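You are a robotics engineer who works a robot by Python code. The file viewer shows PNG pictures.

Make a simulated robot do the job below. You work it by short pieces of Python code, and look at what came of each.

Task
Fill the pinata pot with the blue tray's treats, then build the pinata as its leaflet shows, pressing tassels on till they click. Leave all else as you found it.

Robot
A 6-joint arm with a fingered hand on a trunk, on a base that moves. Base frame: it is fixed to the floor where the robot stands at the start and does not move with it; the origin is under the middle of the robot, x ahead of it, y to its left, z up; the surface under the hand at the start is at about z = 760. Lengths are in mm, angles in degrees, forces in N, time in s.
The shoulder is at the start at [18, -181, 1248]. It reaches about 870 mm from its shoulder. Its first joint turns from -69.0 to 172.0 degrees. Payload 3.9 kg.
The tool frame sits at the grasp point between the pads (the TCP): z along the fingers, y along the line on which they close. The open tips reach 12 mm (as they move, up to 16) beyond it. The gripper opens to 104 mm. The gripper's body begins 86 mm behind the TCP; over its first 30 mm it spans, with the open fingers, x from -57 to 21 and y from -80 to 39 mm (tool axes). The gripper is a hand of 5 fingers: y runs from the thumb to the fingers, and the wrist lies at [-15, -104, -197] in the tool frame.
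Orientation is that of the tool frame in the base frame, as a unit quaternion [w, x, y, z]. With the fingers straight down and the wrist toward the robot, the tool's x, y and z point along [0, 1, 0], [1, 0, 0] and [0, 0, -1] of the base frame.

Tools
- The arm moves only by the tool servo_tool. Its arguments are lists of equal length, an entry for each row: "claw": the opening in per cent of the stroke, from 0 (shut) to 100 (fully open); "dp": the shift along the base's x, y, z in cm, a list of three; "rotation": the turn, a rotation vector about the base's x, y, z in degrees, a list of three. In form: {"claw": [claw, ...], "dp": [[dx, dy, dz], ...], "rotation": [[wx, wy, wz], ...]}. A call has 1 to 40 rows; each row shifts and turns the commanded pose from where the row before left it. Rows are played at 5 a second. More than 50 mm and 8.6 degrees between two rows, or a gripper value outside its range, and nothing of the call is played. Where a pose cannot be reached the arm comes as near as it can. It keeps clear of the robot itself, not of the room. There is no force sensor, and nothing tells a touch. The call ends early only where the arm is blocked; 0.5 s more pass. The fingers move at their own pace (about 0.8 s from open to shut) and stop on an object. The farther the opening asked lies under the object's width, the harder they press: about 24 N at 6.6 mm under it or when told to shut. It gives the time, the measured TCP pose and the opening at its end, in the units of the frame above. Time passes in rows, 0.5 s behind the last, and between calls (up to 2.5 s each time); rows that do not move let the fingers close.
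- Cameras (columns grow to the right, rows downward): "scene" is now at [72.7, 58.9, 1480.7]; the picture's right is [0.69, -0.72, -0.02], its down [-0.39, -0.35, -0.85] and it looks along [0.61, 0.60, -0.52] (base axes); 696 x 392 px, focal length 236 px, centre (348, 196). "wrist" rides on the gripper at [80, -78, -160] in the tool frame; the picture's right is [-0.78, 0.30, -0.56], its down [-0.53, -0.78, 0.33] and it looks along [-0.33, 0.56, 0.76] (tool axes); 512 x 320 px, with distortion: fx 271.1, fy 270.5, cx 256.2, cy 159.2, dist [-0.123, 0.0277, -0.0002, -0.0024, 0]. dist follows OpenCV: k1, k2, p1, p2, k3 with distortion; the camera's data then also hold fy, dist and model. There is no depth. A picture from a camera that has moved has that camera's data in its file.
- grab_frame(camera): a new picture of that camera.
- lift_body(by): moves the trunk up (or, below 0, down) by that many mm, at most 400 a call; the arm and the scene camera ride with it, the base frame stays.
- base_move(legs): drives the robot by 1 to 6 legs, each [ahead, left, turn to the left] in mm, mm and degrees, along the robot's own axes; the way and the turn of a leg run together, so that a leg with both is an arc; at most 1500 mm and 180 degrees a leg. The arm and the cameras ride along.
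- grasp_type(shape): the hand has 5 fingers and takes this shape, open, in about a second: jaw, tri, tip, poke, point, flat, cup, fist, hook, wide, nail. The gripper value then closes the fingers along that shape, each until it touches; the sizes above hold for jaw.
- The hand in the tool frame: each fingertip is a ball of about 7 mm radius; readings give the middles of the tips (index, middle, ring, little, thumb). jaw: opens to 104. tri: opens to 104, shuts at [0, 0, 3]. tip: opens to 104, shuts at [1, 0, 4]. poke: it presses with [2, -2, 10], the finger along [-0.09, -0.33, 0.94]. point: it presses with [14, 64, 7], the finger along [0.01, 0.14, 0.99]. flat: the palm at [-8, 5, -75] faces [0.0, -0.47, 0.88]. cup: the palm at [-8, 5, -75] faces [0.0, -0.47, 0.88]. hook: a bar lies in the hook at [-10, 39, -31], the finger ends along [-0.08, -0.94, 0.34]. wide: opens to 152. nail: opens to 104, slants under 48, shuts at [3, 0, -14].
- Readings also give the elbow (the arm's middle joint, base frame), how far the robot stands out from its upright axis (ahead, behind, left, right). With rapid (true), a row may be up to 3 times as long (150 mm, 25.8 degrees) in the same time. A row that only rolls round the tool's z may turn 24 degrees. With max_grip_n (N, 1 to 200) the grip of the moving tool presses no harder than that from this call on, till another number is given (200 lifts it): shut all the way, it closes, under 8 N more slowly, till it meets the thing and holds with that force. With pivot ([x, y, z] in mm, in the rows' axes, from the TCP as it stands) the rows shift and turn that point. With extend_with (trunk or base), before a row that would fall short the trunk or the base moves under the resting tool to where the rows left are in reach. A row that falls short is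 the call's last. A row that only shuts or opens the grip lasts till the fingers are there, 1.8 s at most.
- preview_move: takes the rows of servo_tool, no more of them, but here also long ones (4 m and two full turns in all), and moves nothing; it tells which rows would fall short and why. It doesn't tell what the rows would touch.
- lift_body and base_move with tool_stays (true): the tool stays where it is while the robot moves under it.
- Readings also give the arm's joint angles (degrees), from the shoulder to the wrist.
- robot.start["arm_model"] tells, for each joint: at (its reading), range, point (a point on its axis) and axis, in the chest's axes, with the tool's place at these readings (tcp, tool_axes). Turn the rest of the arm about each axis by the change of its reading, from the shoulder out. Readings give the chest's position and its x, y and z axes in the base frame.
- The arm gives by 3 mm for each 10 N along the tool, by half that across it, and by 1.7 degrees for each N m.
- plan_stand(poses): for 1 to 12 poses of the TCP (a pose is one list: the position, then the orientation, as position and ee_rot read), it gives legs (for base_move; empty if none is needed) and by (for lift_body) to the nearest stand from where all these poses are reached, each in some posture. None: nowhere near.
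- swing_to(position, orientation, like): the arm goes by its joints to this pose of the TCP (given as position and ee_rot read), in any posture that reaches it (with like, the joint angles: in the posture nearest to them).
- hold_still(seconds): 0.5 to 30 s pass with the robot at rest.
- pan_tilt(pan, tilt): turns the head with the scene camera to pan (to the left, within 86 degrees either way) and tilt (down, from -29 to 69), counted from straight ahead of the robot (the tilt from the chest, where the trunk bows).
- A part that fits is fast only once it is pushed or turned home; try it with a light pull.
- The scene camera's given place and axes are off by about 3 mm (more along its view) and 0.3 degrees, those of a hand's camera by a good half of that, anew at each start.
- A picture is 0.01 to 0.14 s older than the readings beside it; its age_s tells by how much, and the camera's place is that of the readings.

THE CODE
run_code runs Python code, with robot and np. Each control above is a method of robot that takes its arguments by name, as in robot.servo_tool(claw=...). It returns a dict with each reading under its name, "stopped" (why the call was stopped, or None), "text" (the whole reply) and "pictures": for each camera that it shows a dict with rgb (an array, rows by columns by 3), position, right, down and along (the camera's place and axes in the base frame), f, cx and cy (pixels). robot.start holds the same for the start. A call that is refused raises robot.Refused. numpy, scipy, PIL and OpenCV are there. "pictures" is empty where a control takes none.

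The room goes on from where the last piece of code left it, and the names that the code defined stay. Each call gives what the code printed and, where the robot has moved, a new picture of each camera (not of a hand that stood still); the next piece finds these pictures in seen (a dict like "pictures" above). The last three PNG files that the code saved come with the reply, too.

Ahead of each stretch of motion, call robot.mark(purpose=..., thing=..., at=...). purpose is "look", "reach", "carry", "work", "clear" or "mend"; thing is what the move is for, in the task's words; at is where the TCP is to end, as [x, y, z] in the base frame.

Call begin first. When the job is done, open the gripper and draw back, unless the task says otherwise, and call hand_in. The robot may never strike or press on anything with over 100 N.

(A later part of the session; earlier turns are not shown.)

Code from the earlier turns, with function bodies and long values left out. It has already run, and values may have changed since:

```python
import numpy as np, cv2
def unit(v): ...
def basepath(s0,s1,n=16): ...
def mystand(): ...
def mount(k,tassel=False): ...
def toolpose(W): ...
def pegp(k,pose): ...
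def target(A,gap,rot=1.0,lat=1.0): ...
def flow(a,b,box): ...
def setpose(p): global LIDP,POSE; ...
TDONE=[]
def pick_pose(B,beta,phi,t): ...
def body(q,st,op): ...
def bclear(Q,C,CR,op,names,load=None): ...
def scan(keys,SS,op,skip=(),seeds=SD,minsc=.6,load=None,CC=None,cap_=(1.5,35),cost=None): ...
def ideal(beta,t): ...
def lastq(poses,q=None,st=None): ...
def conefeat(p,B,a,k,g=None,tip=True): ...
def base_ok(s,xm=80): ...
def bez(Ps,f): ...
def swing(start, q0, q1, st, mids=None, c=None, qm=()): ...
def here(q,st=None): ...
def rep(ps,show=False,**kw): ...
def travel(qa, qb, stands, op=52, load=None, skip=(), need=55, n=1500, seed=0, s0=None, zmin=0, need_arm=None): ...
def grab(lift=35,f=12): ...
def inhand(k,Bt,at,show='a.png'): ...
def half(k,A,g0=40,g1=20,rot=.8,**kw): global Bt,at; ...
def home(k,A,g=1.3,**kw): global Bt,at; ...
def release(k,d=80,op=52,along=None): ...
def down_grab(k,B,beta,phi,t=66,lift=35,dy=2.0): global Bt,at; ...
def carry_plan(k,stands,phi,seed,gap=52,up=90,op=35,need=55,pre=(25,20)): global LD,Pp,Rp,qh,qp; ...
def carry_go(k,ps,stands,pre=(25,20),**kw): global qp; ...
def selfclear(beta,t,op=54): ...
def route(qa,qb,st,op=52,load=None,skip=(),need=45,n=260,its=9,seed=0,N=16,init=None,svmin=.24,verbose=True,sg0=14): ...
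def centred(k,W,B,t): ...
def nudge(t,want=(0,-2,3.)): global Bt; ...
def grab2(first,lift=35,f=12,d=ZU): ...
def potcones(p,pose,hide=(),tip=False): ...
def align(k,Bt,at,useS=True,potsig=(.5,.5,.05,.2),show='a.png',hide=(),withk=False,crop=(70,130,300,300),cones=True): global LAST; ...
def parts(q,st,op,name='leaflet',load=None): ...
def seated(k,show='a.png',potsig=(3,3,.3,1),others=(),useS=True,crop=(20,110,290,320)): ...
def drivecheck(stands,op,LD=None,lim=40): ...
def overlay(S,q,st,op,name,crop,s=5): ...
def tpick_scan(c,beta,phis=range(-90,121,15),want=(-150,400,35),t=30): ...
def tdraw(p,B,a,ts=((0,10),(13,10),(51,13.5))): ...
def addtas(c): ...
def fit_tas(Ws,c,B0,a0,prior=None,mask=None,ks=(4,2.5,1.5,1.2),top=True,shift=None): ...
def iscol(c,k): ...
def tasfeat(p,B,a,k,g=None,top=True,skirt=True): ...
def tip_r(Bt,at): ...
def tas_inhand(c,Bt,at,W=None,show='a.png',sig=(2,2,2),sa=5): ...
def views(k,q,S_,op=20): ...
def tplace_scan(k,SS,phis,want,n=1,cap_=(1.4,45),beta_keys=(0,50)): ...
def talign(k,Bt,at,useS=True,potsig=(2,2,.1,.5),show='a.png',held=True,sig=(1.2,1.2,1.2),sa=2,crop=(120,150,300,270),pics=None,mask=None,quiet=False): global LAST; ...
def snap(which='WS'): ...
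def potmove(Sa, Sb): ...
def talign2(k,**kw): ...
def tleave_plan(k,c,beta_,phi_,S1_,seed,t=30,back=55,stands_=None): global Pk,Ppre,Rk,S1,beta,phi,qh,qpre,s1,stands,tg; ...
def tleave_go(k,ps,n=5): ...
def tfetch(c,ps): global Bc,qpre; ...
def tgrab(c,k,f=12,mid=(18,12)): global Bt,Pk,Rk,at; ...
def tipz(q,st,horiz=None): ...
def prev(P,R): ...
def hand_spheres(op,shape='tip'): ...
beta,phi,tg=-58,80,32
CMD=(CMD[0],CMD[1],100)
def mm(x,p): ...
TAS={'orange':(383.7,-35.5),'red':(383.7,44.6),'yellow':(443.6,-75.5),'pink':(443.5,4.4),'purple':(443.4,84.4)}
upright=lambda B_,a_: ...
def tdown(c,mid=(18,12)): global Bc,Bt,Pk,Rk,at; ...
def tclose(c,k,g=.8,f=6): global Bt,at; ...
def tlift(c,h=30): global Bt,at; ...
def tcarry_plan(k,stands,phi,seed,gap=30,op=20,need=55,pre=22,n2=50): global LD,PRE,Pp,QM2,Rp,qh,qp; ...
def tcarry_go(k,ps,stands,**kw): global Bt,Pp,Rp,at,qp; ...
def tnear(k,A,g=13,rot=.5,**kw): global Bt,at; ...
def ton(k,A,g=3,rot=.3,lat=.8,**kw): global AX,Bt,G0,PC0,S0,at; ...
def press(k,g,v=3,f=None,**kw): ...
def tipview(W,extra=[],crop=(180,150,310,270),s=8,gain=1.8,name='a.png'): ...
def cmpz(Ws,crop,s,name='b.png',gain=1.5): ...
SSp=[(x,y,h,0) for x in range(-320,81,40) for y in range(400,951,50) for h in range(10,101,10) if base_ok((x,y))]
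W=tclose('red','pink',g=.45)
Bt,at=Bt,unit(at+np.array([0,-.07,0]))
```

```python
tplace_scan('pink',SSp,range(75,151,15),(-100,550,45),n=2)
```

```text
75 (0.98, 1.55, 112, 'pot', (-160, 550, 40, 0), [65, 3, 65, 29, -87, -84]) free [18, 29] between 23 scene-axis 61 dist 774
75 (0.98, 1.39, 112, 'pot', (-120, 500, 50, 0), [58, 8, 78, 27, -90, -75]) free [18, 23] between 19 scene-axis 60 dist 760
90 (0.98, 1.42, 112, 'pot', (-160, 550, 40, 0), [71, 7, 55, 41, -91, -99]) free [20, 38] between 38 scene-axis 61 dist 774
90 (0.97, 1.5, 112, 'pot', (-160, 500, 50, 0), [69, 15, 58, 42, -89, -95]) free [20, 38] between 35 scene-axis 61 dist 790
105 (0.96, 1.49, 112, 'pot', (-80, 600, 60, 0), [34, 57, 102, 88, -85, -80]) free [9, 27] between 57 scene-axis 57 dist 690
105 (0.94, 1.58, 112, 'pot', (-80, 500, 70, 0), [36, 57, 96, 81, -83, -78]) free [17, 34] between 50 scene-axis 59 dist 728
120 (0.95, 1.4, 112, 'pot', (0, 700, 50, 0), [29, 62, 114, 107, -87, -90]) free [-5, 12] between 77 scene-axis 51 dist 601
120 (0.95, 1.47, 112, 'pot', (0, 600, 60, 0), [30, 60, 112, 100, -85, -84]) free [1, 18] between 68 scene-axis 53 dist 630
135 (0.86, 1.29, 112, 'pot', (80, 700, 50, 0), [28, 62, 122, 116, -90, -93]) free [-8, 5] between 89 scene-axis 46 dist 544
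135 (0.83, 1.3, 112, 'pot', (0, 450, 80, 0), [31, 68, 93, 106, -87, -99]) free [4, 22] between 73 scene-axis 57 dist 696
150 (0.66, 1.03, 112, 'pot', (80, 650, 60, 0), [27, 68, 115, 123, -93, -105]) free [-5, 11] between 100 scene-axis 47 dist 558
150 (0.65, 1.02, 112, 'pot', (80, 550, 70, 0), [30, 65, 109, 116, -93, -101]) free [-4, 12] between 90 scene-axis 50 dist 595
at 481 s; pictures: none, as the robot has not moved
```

```python
phi=116;stands=[(-15,600,58,0)]
ps=tcarry_plan('pink',stands,phi,[31,59,110,96,-85,-83])
```

```text
qp [ 39.  52. 109.  93. -94. -80.] [0.44] [ 528.2   858.29 1130.29]
travel [  26.   62.   93.  100.  -83. -101.] cost 488 clear 57 sv 0.38 here [ 397.  130. 1039.] there [ 622.  798. 1037.]
drive {'c_pink': (57, 'hand')} maxx -15 legs 566 tcp end [ 621.61  797.93 1036.71]
route cost 274 len 274 sv 0.29 clear [ 46.  49.  53.  58.  64.  70.  76.  83.  91. 100. 110. 121. 135. 149. 166. 185.]
rows 8 ikerr 0.0002 margin 32 maxdq 12 qend [  26.   62.   93.  100.  -83. -101.] clear {'table': (44, 0, 'load'), 't_purple': (42, 0, 'load'), 't_pink': (39, 0, 'load')}
  sv min 0.30 j2 min 62
route cost 260 len 260 sv 0.37 clear [57. 58. 59. 60. 63. 67. 71. 74. 77. 77. 75. 68. 59. 47. 33. 20.]
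rows 8 ikerr 0.0001 margin 21 maxdq 5 qend [ 39.  52. 109.  93. -94. -80.] clear {'c_pink': (20, 7, 'load')}
  sv min 0.37 j2 min 52
[[ 621  798 1045   27   63   93  100  -84 -100]
 [ 619  800 1065   30   63   93  100  -86  -98]
 [ 616  803 1096   34   63   95  100  -89  -96]
 [ 606  814 1134   39   62   98   98  -91  -94]
 [ 577  834 1148   41   58  103   96  -93  -88]
 [ 551  848 1141   40   55  107   95  -93  -84]
 [ 535  855 1133   39   53  108   94  -94  -81]
 [ 528  858 1130   39   52  109   93  -94  -80]]
at 481 s; pictures: none, as the robot has not moved
```

```python
A=tcarry_go('pink',ps,stands)
```

```text
t 482.6 at [ 396.8  131.7 1038.7] err [ 0.15 -0.67  0.13] rot [0.02 0.39 0.16] grip 13.2
drive clear {'leaflet': 111, 'c_red': 92, 'c_yellow': 95, 'pot': 85, 'pegs': 112, 'c_pink': 58}
base [-11.8, 602.6, 57.8] tcp [626.1, 800.7, 1036.9] t 485.3 grip 13.2
n/med px [(40, 0.1)]
in tool [17.98 -2.67 29.24] [-0.612, -0.08, -0.787] turned 1.1 grasp [-0.39 -5.05  5.65] sd [0.16 0.64 0.37 0.99 0.78] tips t,r (array([29.3, 85.3, 32.7]), array([ 9.4, 27.6,  7.6]))
route cost 230 len 230 sv 0.37 clear [57. 55. 53. 53. 55. 57. 60. 63. 66. 65. 63. 58. 52. 42. 31. 20.]
rows 7 ikerr 0.0001 margin 20 maxdq 6 qend [ 39.  53. 110.  94. -94. -79.] clear {'c_pink': (20, 6, 'load')}
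  sv min 0.38 j2 min 53
t 487.9 at [ 528.   855.5 1132. ] err [-0.13 -3.    1.4 ] rot [ 0.01  0.09 -0.06] grip 13.1
n/med px [(322, 0.25), (402, 0.16)]
cone out 3.5 gap 30.7 lat [-4.41 -2.15 -0.  ] |4.9| (along view -2.2, across 4.4) tilt 1.1 pot [533.87 857.72   0.02  24.17] in tool [17.76 -3.46 28.47] [-0.622, -0.068, -0.78]
at 488 s; pictures: scene, wrist, a.png
```

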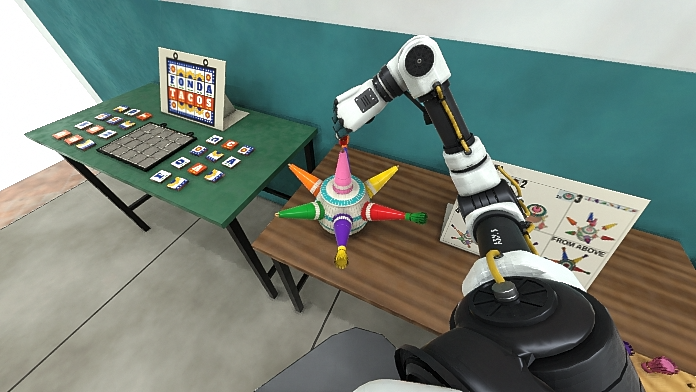

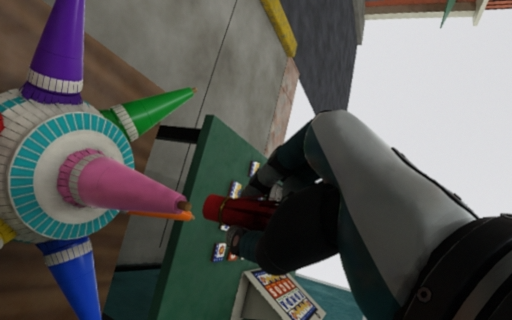

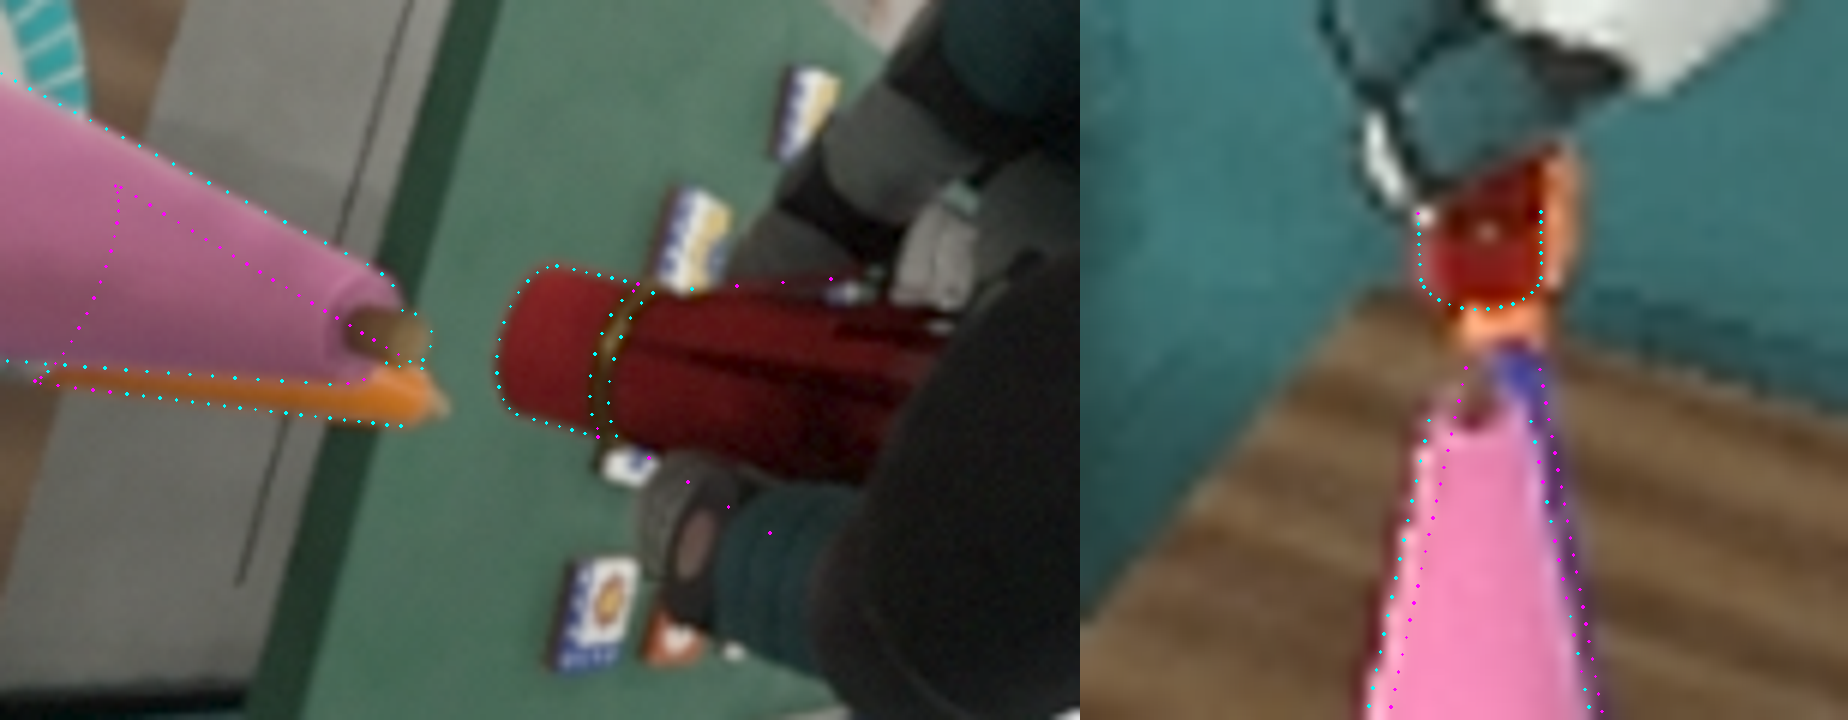

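```python
A=tnear('pink',A)
```

```text
t 488.8 at [ 531.6  858.5 1114.3] err [-1.03 -1.9   1.42] rot [ 0.17 -0.24  0.04] grip 13.1
n/med px [(305, 0.28), (403, 0.17)]
cone out 3.3 gap 14.7 lat [ 0.02 -0.11  0.  ] |0.1| (along view -0.1, across -0.0) tilt 0.3 pot [534.37 858.18   0.02  24.16] in tool [17.82 -3.52 28.37] [-0.619, -0.073, -0.782]
at 489 s; pictures: scene, wrist, a.png
```

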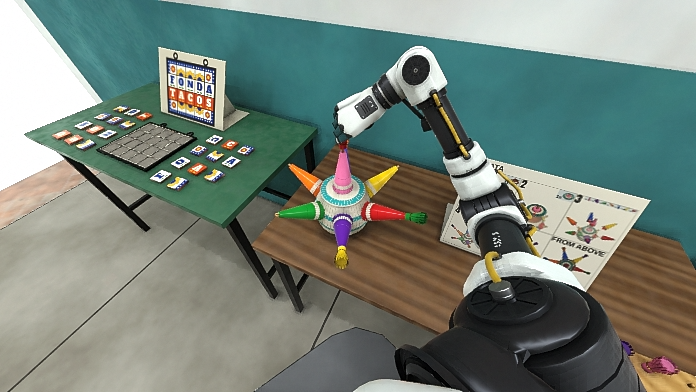

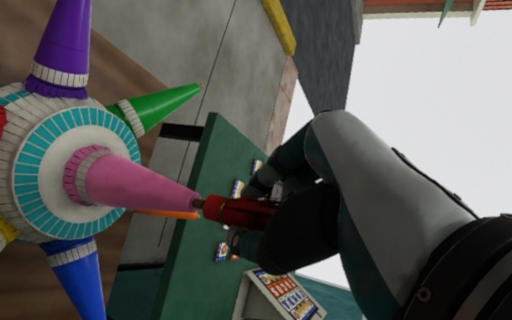

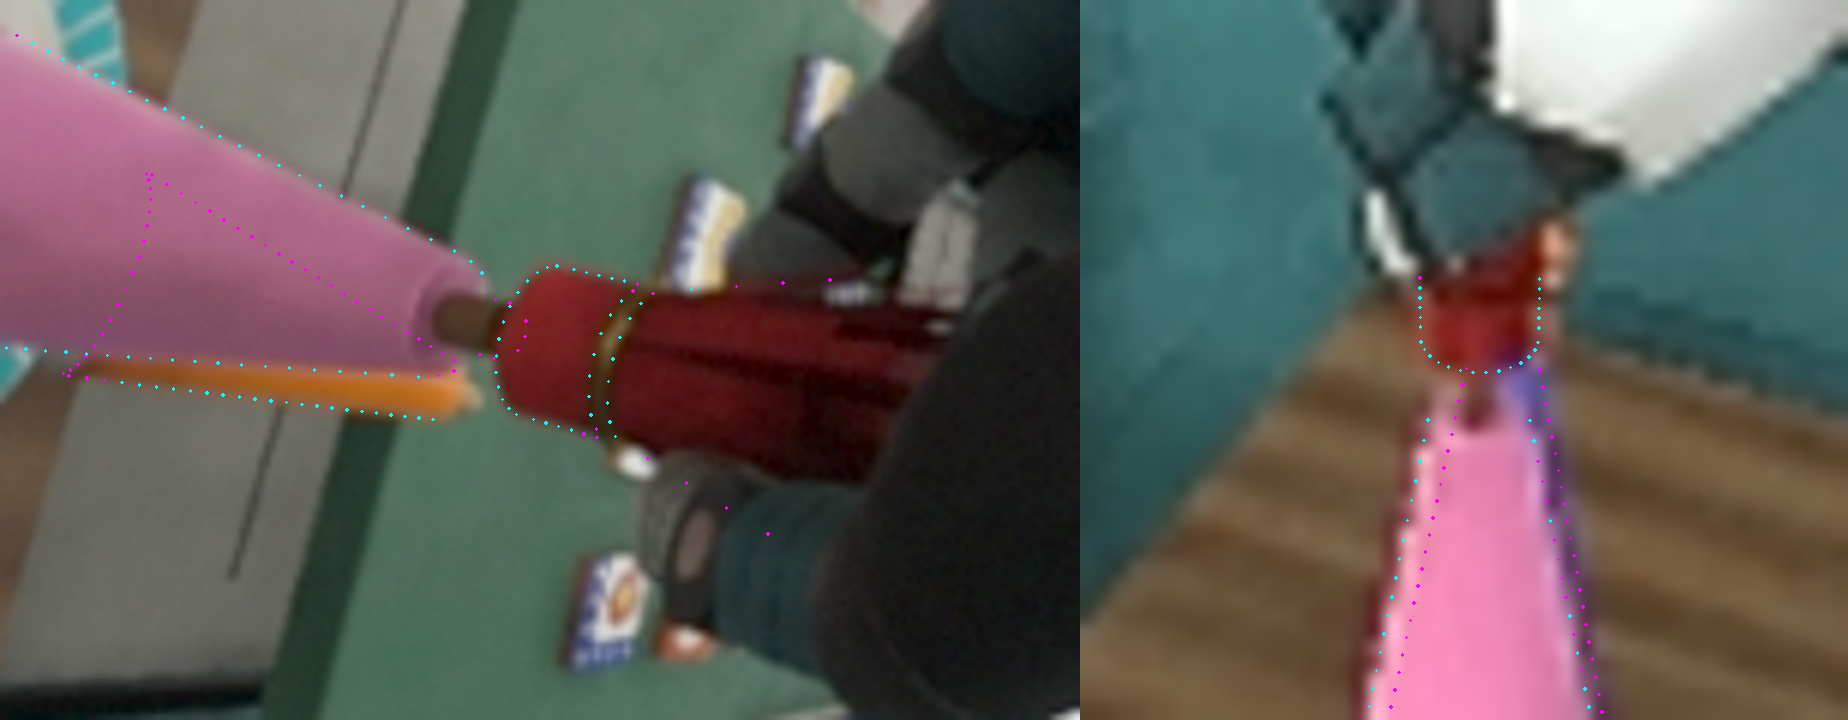

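```python
A=ton('pink',A)
```

```text
t 490.0 at [ 531.2  858.  1103.3] err [-1.42 -2.52  2.16] rot [ 0.23 -0.3   0.04] grip 13.3
n/med px [(280, 0.24), (401, 0.16)]
cone out 3.7 gap 1.9 lat [ 0.21 -1.13  0.  ] |1.1| (along view -1.1, across -0.2) tilt 0.1 pot [534.21 857.79   0.02  24.2 ] in tool [18.44 -3.37 28.11] [-0.623, -0.076, -0.778]
[0.9, 12.0, 5.0] [0.0, -20.2, 3.1]
at 490 s; pictures: scene, wrist, a.png
```

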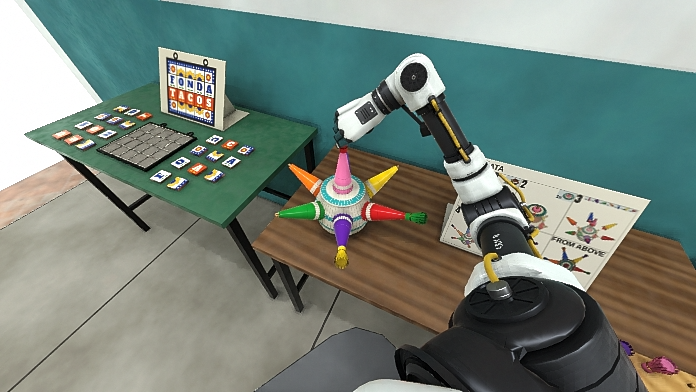

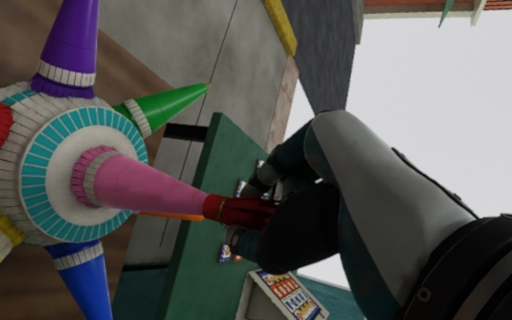

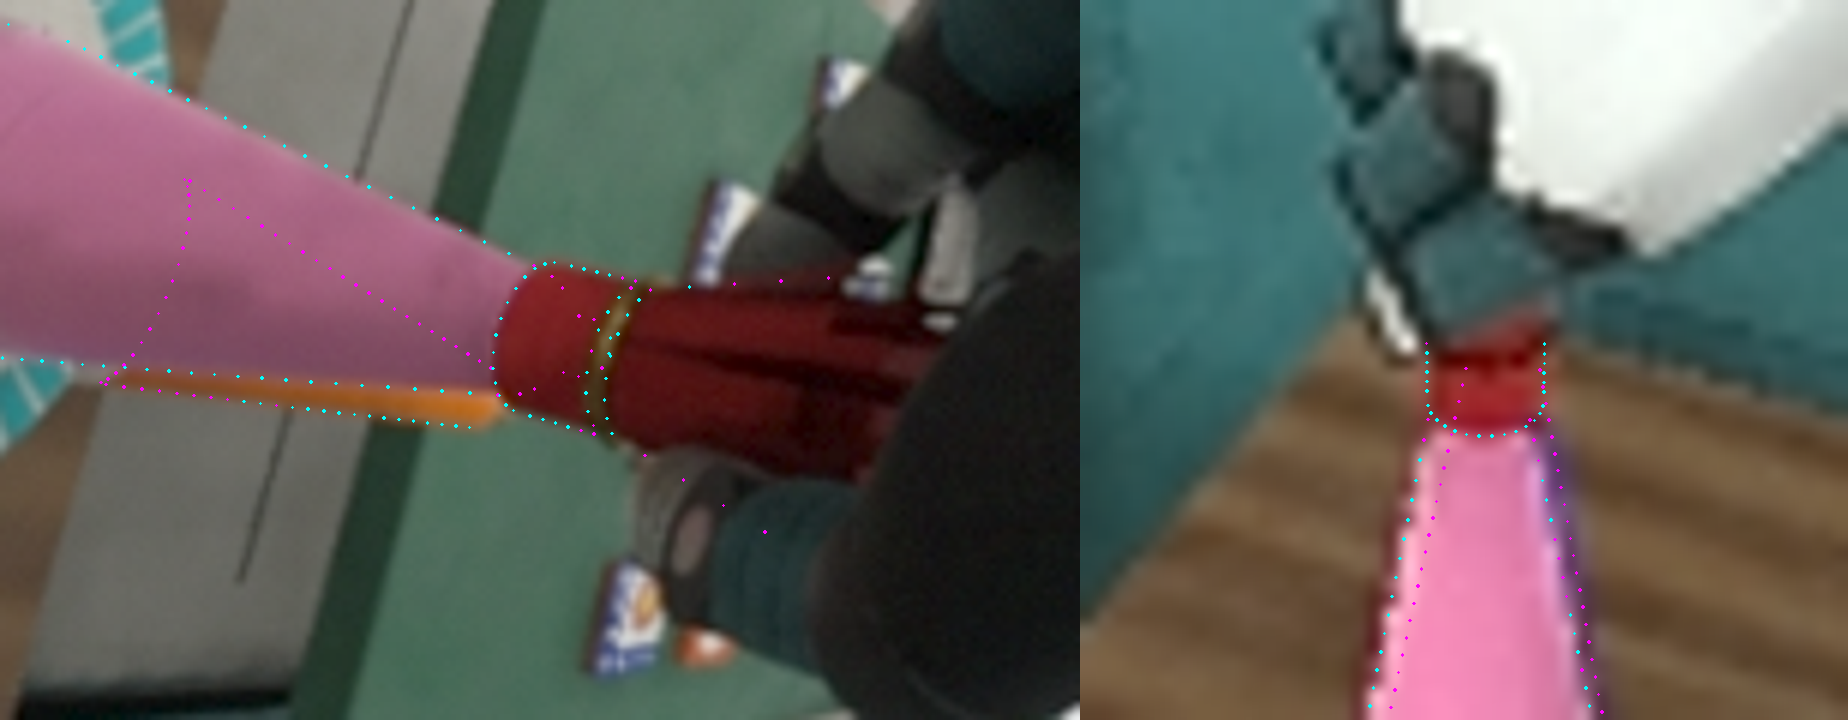

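```python
Bt,at=A['Bt'],unit(A['at']+at);W_0=A['W']
A=press('pink',-4.5,f=11);W_a=A['W']
```

```text
t 490.9 at [ 531.4  857.8 1099.5] err [-1.22 -2.7   5.86] rot [ 0.66 -0.41 -0.13] grip 14.6
n/med px [(273, 0.26), (399, 0.18)]
cone out 3.3 gap 0.4 lat [ 0.09 -0.03 -0.  ] |0.1| (along view -0.0, across -0.1) tilt 1.0 pot [533.82 857.84   0.03  24.16] in tool [16.83 -3.38 27.28] [-0.609, -0.075, -0.79]
commanded -4.5 held back 5.8 [[0.9, 12.3, 3.9], [-8.0, -1.9, -59.1]] [-1.2, -19.8, 3.1] cone end in tool [17.09 -3.26 27.59]
at 491 s; pictures: scene, wrist, a.png
```

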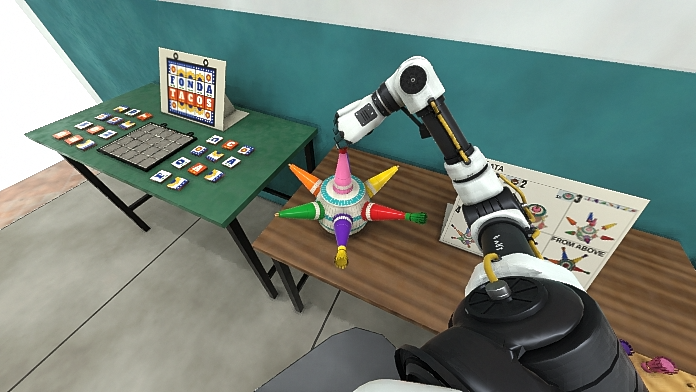

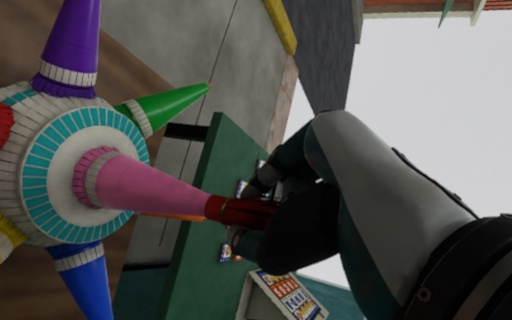

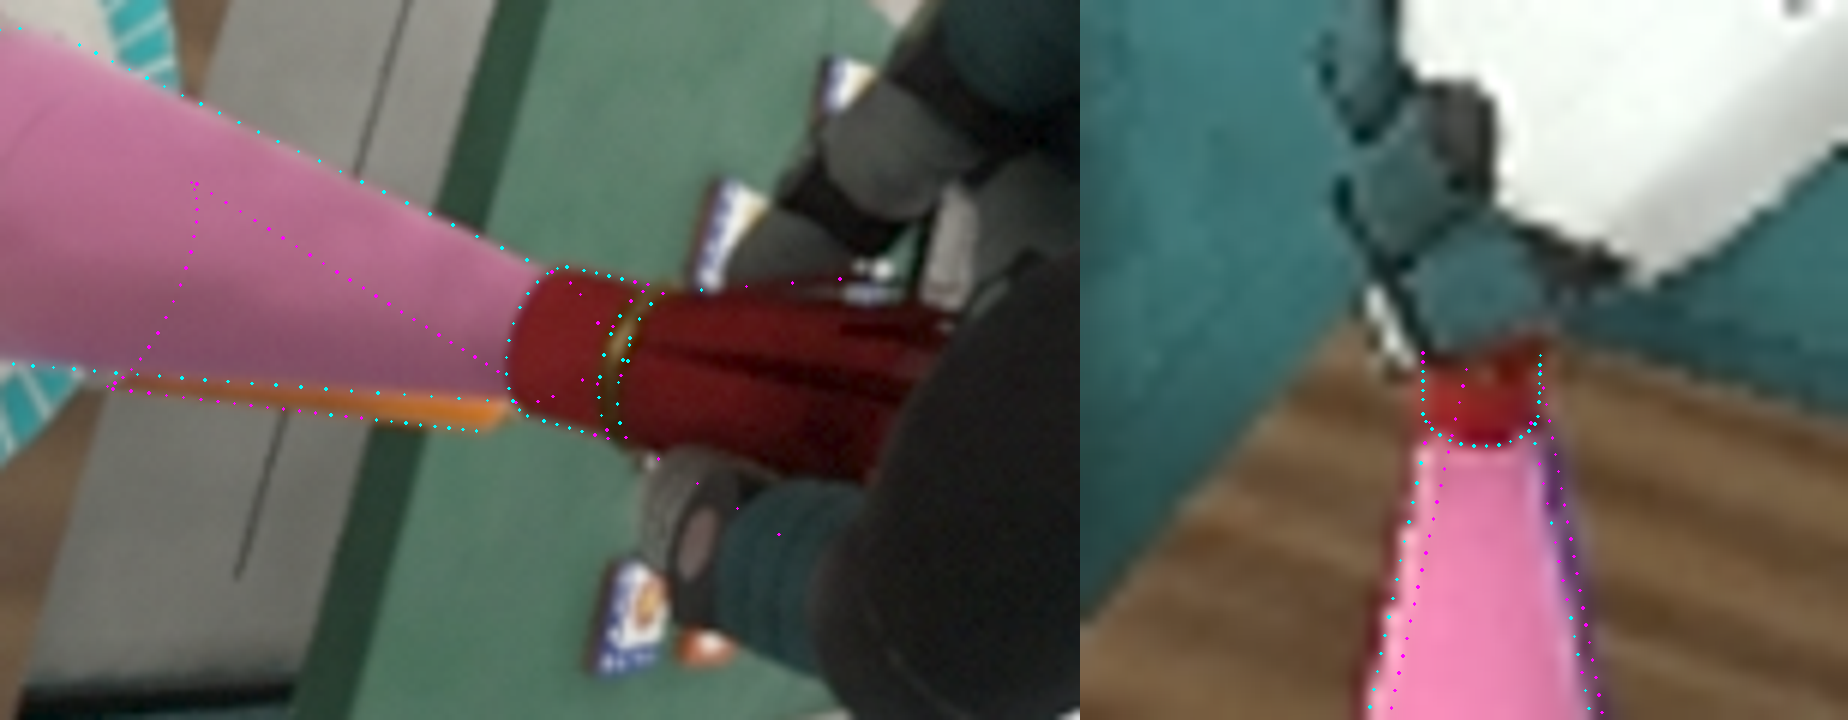

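```python
Bt,at=A['Bt'],A['at']
A=press('pink',4.0,slide=6);cmpz([W_a,A['W']],(40,125,260,230),7)
```

```text
t 491.9 at [ 532.7  857.3 1104. ] err [ 0.08 -3.22  1.86] rot [ 0.32 -0.24  0.07] grip 14.7
n/med px [(284, 0.26), (395, 0.17)]
cone out 5.4 gap 0.7 lat [ 0.15 -0.16 -0.  ] |0.2| (along view -0.2, across -0.2) tilt 0.9 pot [534.28 857.94   0.02  24.17] in tool [18.36 -3.34 27.3 ] [-0.609, -0.084, -0.789]
commanded 4.0 held back 1.8 [[0.9, 12.3, 3.9], [-8.0, -1.9, -59.1]] [1.5, -20.5, 2.8] cone end in tool [18.74 -3.09 27.93]
at 492 s; pictures: scene, wrist, a.png, b.png
```

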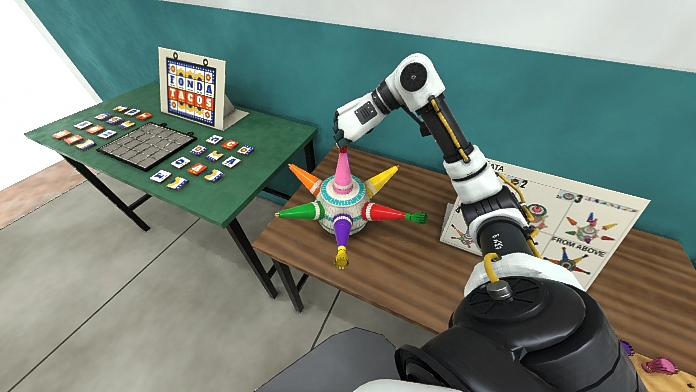

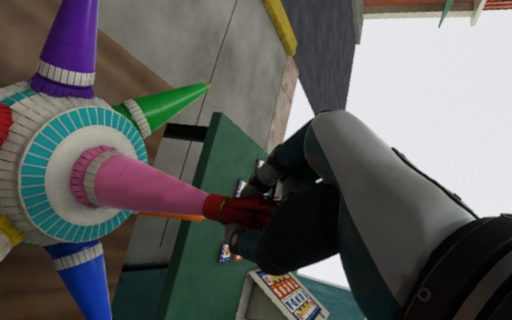

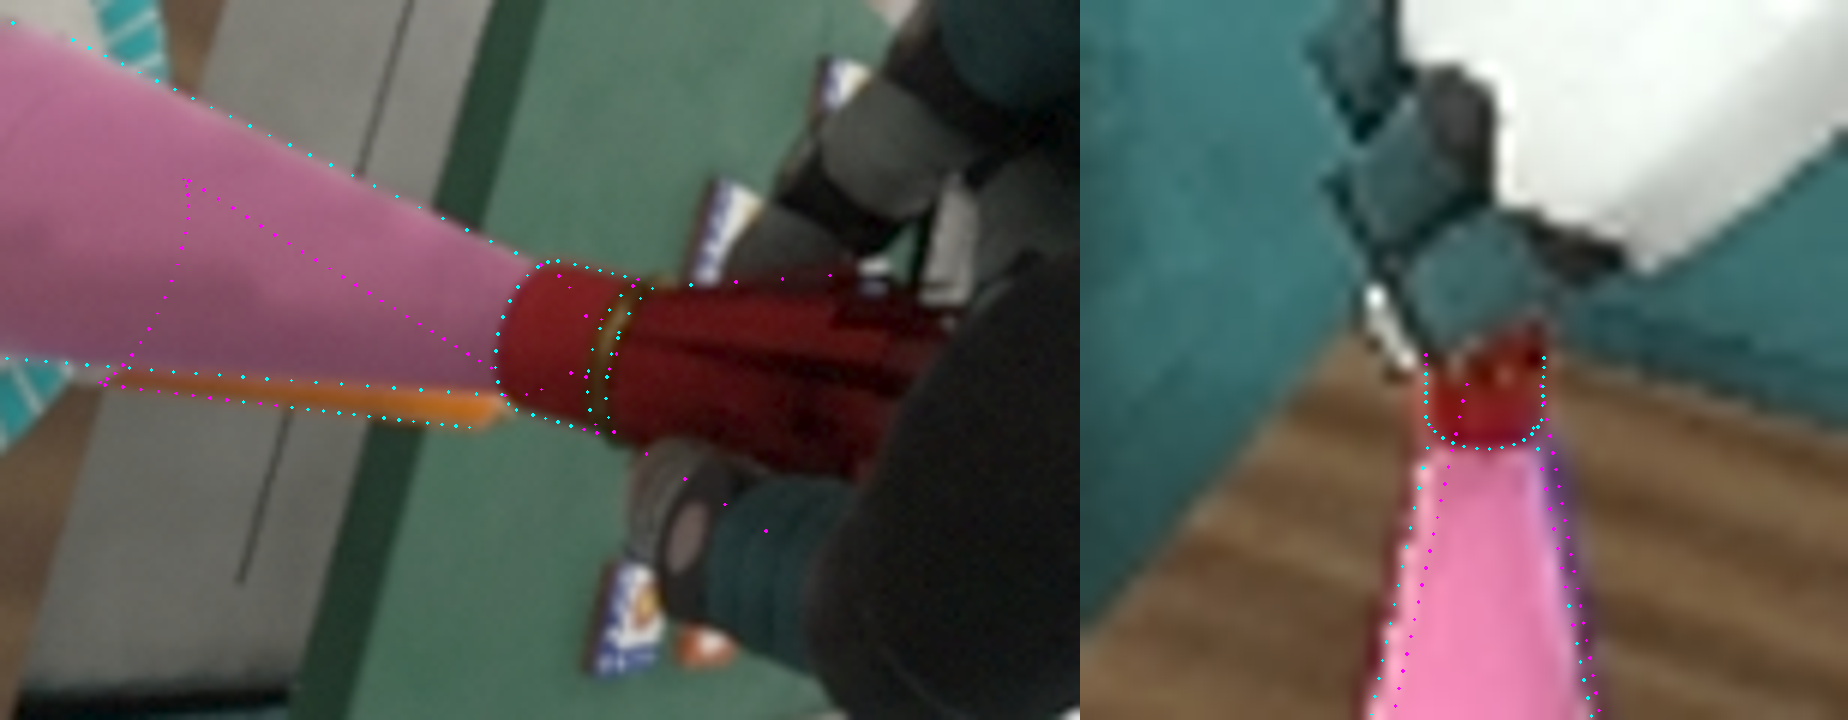

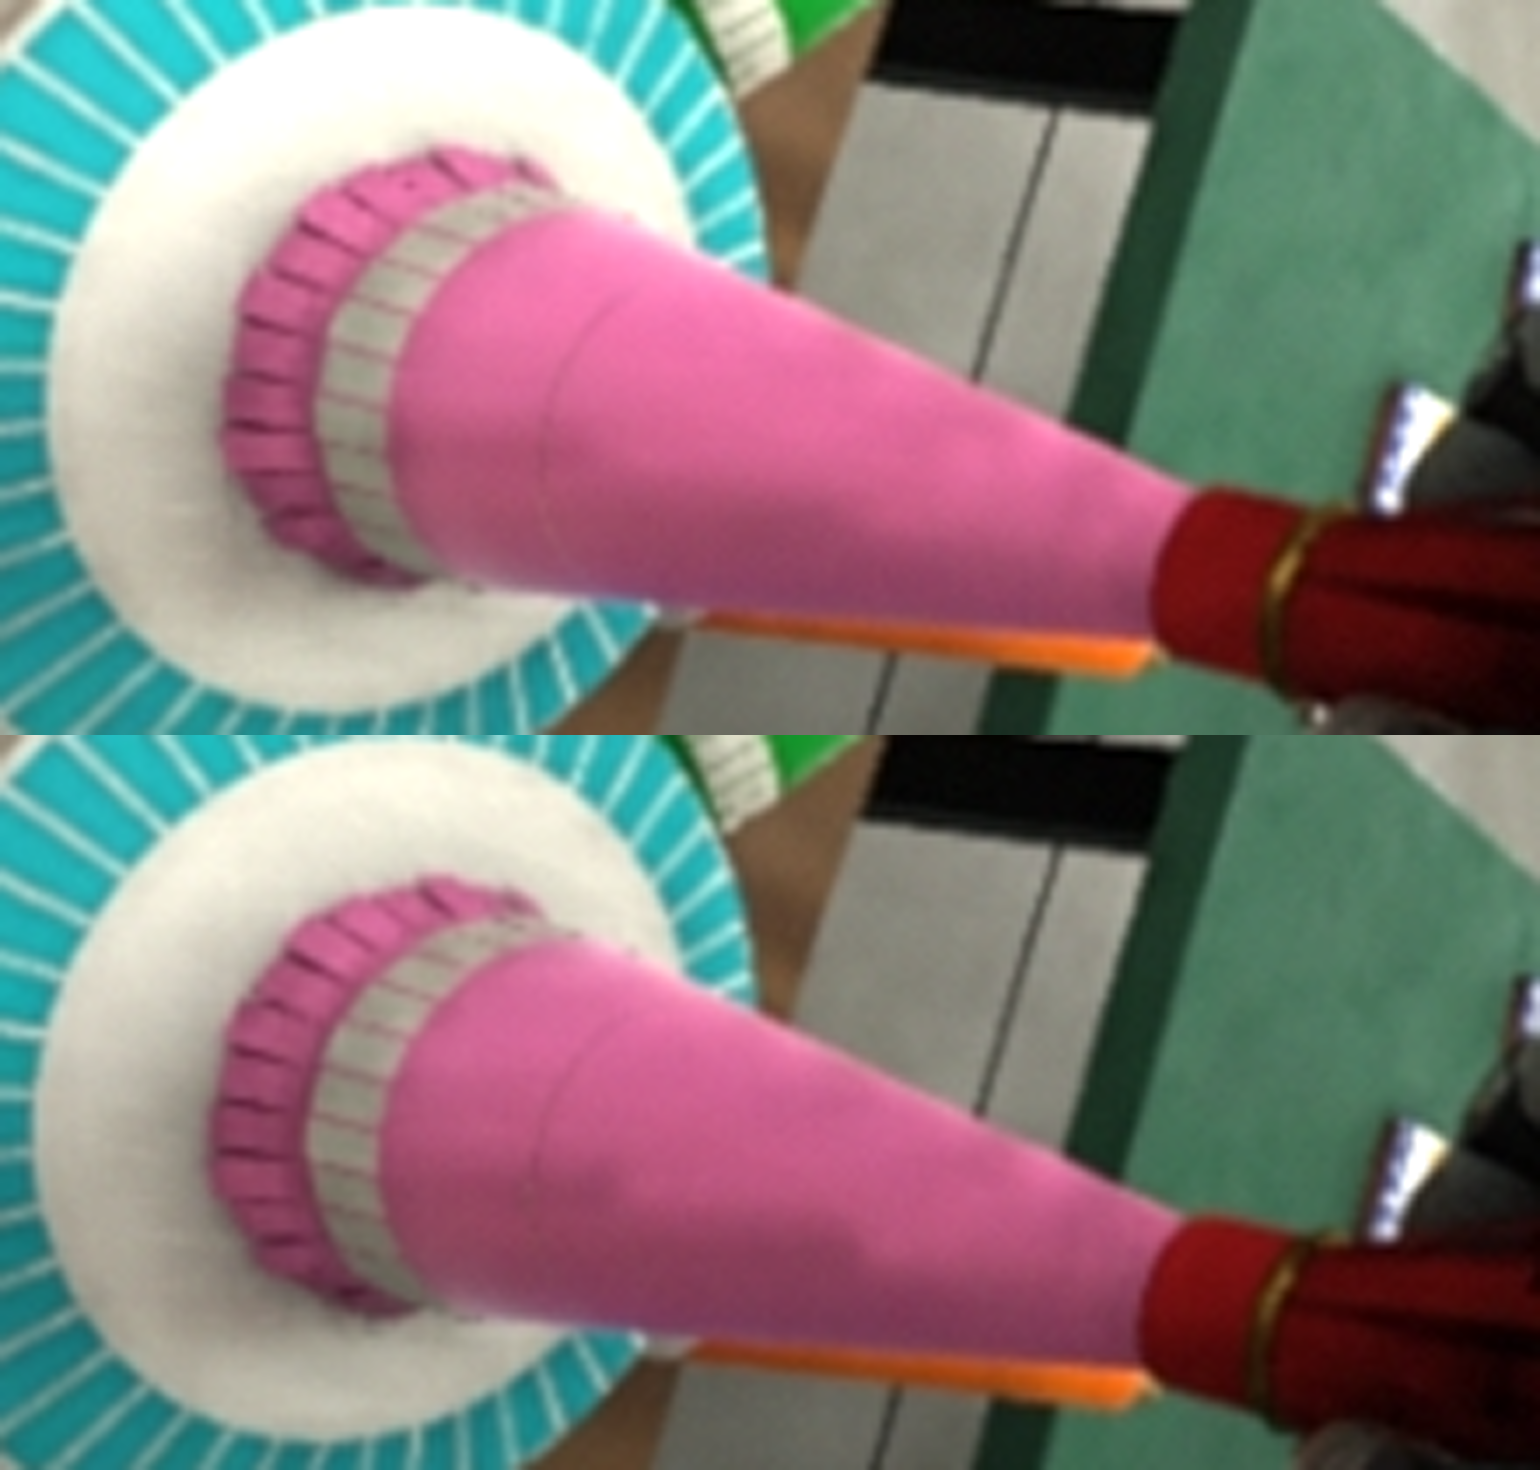

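```python
A=press('pink',-2.0,slide=6)
TDONE.append('pink');mount('pink',True)
tpick_scan('pink',-40,phis=range(-30,91,15),want=(-150,350,30),t=33)
tpick_scan('purple',-40,phis=range(-60,46,15),want=(-150,400,35),t=33)
```

```text
t 492.6 at [ 531.   859.2 1099.9] err [-1.62 -1.31  3.76] rot [ 0.39 -0.28 -0.1 ] grip 14.7
n/med px [(278, 0.25), (397, 0.17)]
cone out 3.7 gap 0.5 lat [0.25 0.13 0.  ] |0.3| (along view 0.1, across -0.3) tilt 1.5 pot [533.74 858.59   0.03  24.2 ] in tool [17.81 -3.24 27.51] [-0.599, -0.074, -0.797]
commanded -2.0 held back 3.8 [[0.9, 12.3, 3.9], [-8.0, -1.9, -59.1]] [1.5, -20.5, 2.8] cone end in tool [18.28 -3.02 27.76]
pink -40 -30 [(0.59, 1.24, 14, 't_purple', (-160, 350, 30, 0), [-12, 42, 92, -12, -60, 28]), (0.59, 1.72, 14, 't_purple', (-190, 350, 30, 0), [-5, 40, 85, -11, -58, 23])]
pink -40 -15 [(0.34, 0.68, 8, 't_purple', (-190, 350, 30, 0), [-15, 47, 89, -5, -44, 20]), (0.34, 1.16, 8, 't_purple', (-160, 300, 30, 0), [-15, 40, 97, -11, -52, 18])]
pink -40 45 [(0.44, 0.87, 11, 't_purple', (-250, 350, 30, 0), [4, 61, 59, 112, -46, -123]), (0.44, 0.65, 11, 't_purple', (-160, 350, 20, 0), [-6, 60, 82, 103, -39, -111])]
pink -40 60 [(0.94, 1.4, 24, 't_purple', (-250, 250, 30, 0), [12, 53, 63, 101, -56, -124]), (0.94, 1.65, 24, 't_purple', (-190, 300, 20, 0), [13, 49, 69, 96, -62, -124])]
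pink -40 75 [(0.97, 1.49, 30, 'table', (-160, 300, 20, 0), [17, 50, 63, 100, -77, -138]), (0.97, 1.55, 30, 'table', (-220, 200, 30, 0), [13, 51, 66, 100, -67, -131])]
pink -40 90 [(0.97, 1.4, 30, 'table', (-190, 200, 30, 0), [17, 51, 60, 101, -82, -143]), (0.97, 1.46, 30, 'table', (-100, 300, 20, 0), [10, 54, 67, 106, -85, -148])]
purple -40 -60 [(0.99, 1.46, 30, 'table', (-160, 400, 30, 0), [10, 27, 77, -26, -83, 35]), (0.98, 1.71, 30, 'table', (-190, 400, 30, 0), [16, 27, 68, -27, -79, 34])]
purple -40 -45 [(0.99, 2.03, 30, 'table', (-160, 400, 30, 0), [1, 31, 86, -21, -74, 29]), (0.99, 1.85, 30, 'table', (-130, 400, 30, 0), [-5, 32, 93, -21, -76, 31])]
purple -40 -30 [(0.99, 1.75, 30, 'table', (-160, 400, 30, 0), [-8, 37, 93, -15, -63, 24]), (0.98, 2.08, 30, 'table', (-190, 400, 30, 0), [-2, 35, 86, -15, -61, 20])]
purple -40 -15 [(0.98, 1.73, 30, 'table', (-160, 350, 30, 0), [-11, 34, 98, -14, -55, 13]), (0.98, 2.07, 30, 'table', (-190, 350, 30, 0), [-5, 33, 92, -12, -53, 9])]
purple -40 0 [(0.97, 1.63, 30, 'table', (-220, 350, 30, 0), [-5, 39, 89, 2, -40, -5]), (0.97, 1.71, 30, 'table', (-160, 300, 30, 0), [-12, 32, 101, -8, -47, -1])]
purple -40 15 [(0.97, 1.63, 30, 'table', (-220, 300, 30, 0), [-5, 38, 93, 16, -37, -26]), (0.96, 1.49, 30, 'table', (-280, 350, 30, 0), [6, 42, 77, 33, -33, -42])]
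purple -40 30 [(0.96, 1.5, 30, 'table', (-250, 300, 30, 0), [0, 44, 86, 48, -34, -59]), (0.96, 1.45, 30, 'table', (-160, 350, 20, 0), [-7, 43, 98, 48, -35, -62])]
purple -40 45 [(0.84, 1.44, 22, 't_pink', (-280, 350, 30, 0), [12, 52, 65, 91, -45, -108]), (0.84, 1.37, 22, 't_pink', (-190, 400, 20, 0), [3, 52, 80, 90, -45, -105])]
at 493 s; pictures: scene, wrist, a.png
```

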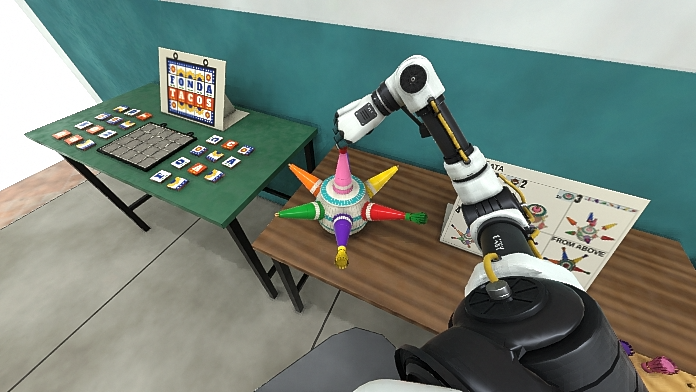

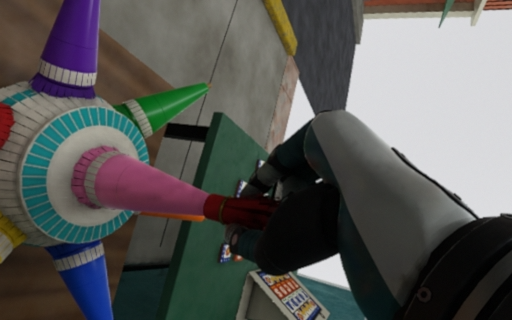

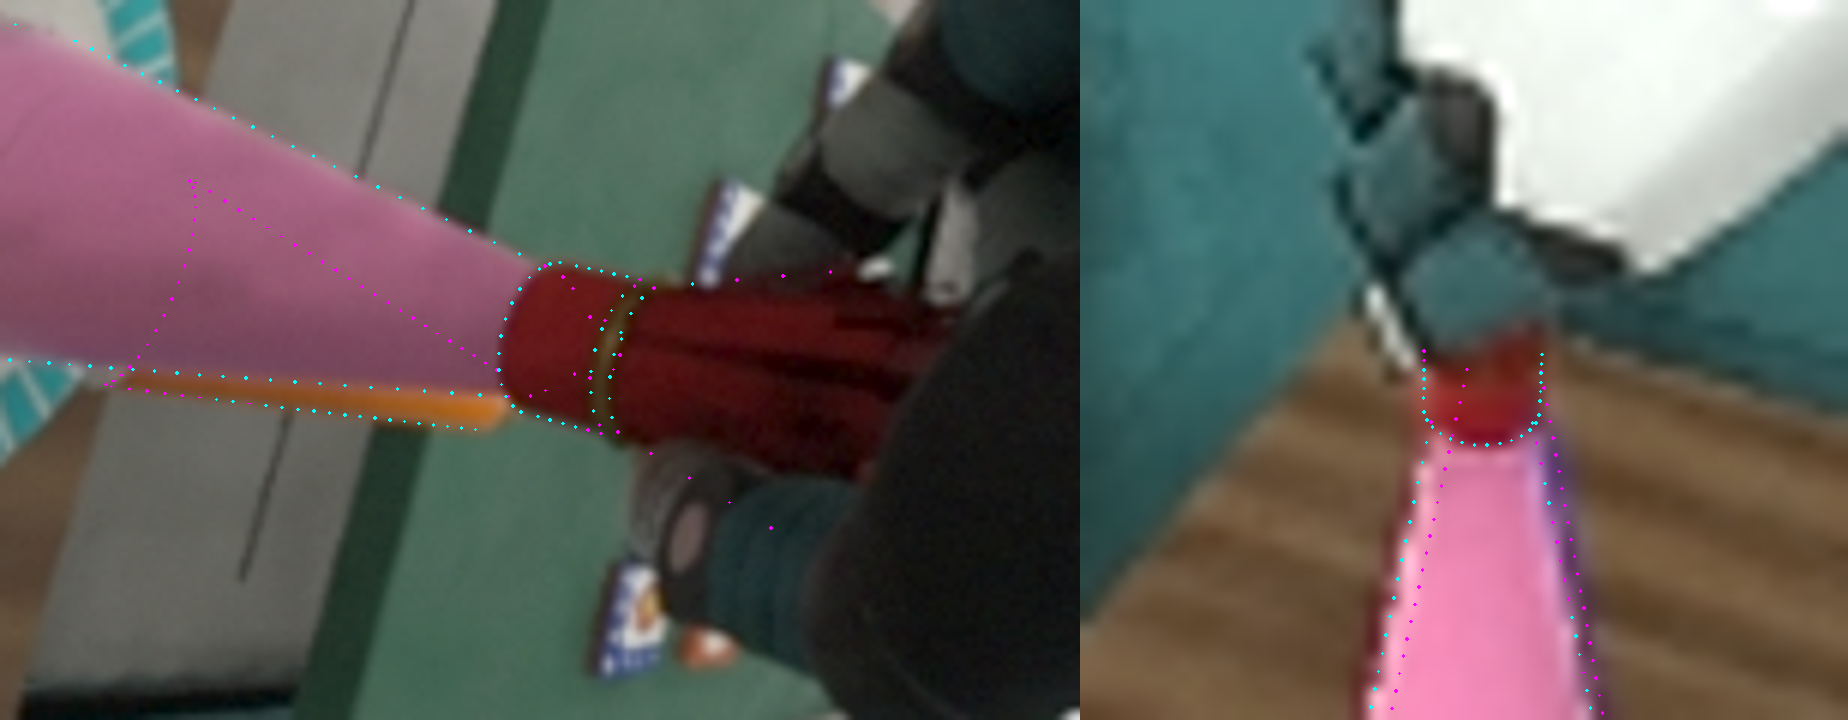

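```python
S1=(-175,350,22,0);p=np.array(basepath(mystand(),S1));print(p[::max(1,len(p)//6)].round(),all(base_ok(s,85) for s in p))
ps=tleave_plan('pink','purple',-38,24,S1,[-7,43,98,40,-36,-52],t=33)
```

```text
[[ -11.  600.   58.    2.]
 [ -23.  561.   53.    2.]
 [ -39.  524.   48.    1.]
 [ -57.  488.   43.    1.]
 [ -79.  454.   39.    1.]
 [-103.  421.   34.    1.]
 [-130.  391.   29.    0.]
 [-159.  363.   24.    0.]] True
qk [ -6.  42.  97.  38. -36. -48.] [0.43] {'table': (31, 0, 'hand'), 't_purple': (-2, 0, 'hand'), 't_pink': (33, 0, 'hand')}
qpre [-13.  52. 109.  34. -38. -32.] [0.36] {'t_purple': (35, 0, 'hand'), 't_pink': (56, 0, 'hand')}
travel [ 13.  62. 108.  69. -75. -58.] cost 619 clear 60 sv 0.30 here [637. 758. 988.] there [443.  99. 985.]
drive {'pot': (60, 'hand'), 'pegs': (76, 'hand'), 'c_yellow': (61, 'hand'), 'c_pink': (61, 'hand'), 'leaflet': (66, 'hand'), 'c_red': (71, 'hand')} maxx -11 legs 564 tcp end [442.98  99.13 985.27]
route cost 472 len 472 sv 0.29 clear [23. 36. 49. 58. 64. 67. 68. 69. 69. 64. 62. 65. 65. 66. 66. 58.]
rows 13 ikerr 0.0002 margin 20 maxdq 7 qend [ 13.  62. 108.  69. -75. -58.] clear {'pot': (58, 12, 'hand'), 'c_pink': (-3, 0, 'hand')}
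  sv min 0.29 j2 min 51
[-3, 4, 6, 24, 46, 63, 68, 65]
rows 7 ikerr 0.0001 margin 35 maxdq 9 qend [-13.  52. 109.  34. -38. -32.] clear {'t_purple': (35, 6, 'hand'), 't_pink': (56, 6, 'hand')}
  sv min 0.30 j2 min 52
at 493 s; pictures: none, as the robot has not moved
```

```python
ps=tleave_go('pink',ps)
```

```text
t 495.1 at [ 545.4  816.5 1178.2] err [-0.77 -3.56  2.12] rot [0.16 0.09 0.07] grip 47.2
n/med px [(363, 0.3), (390, 0.16)]
cone out 3.3 gap 0.1 lat [0.51 0.31 0.  ] |0.6| (along view 0.3, across -0.5) tilt 0.8 pot [533.71 857.58   0.02  24.24] in tool [ 36.59  27.84 108.58] [-0.582, -0.002, -0.813]
at 495 s; pictures: scene, wrist, a.png
```

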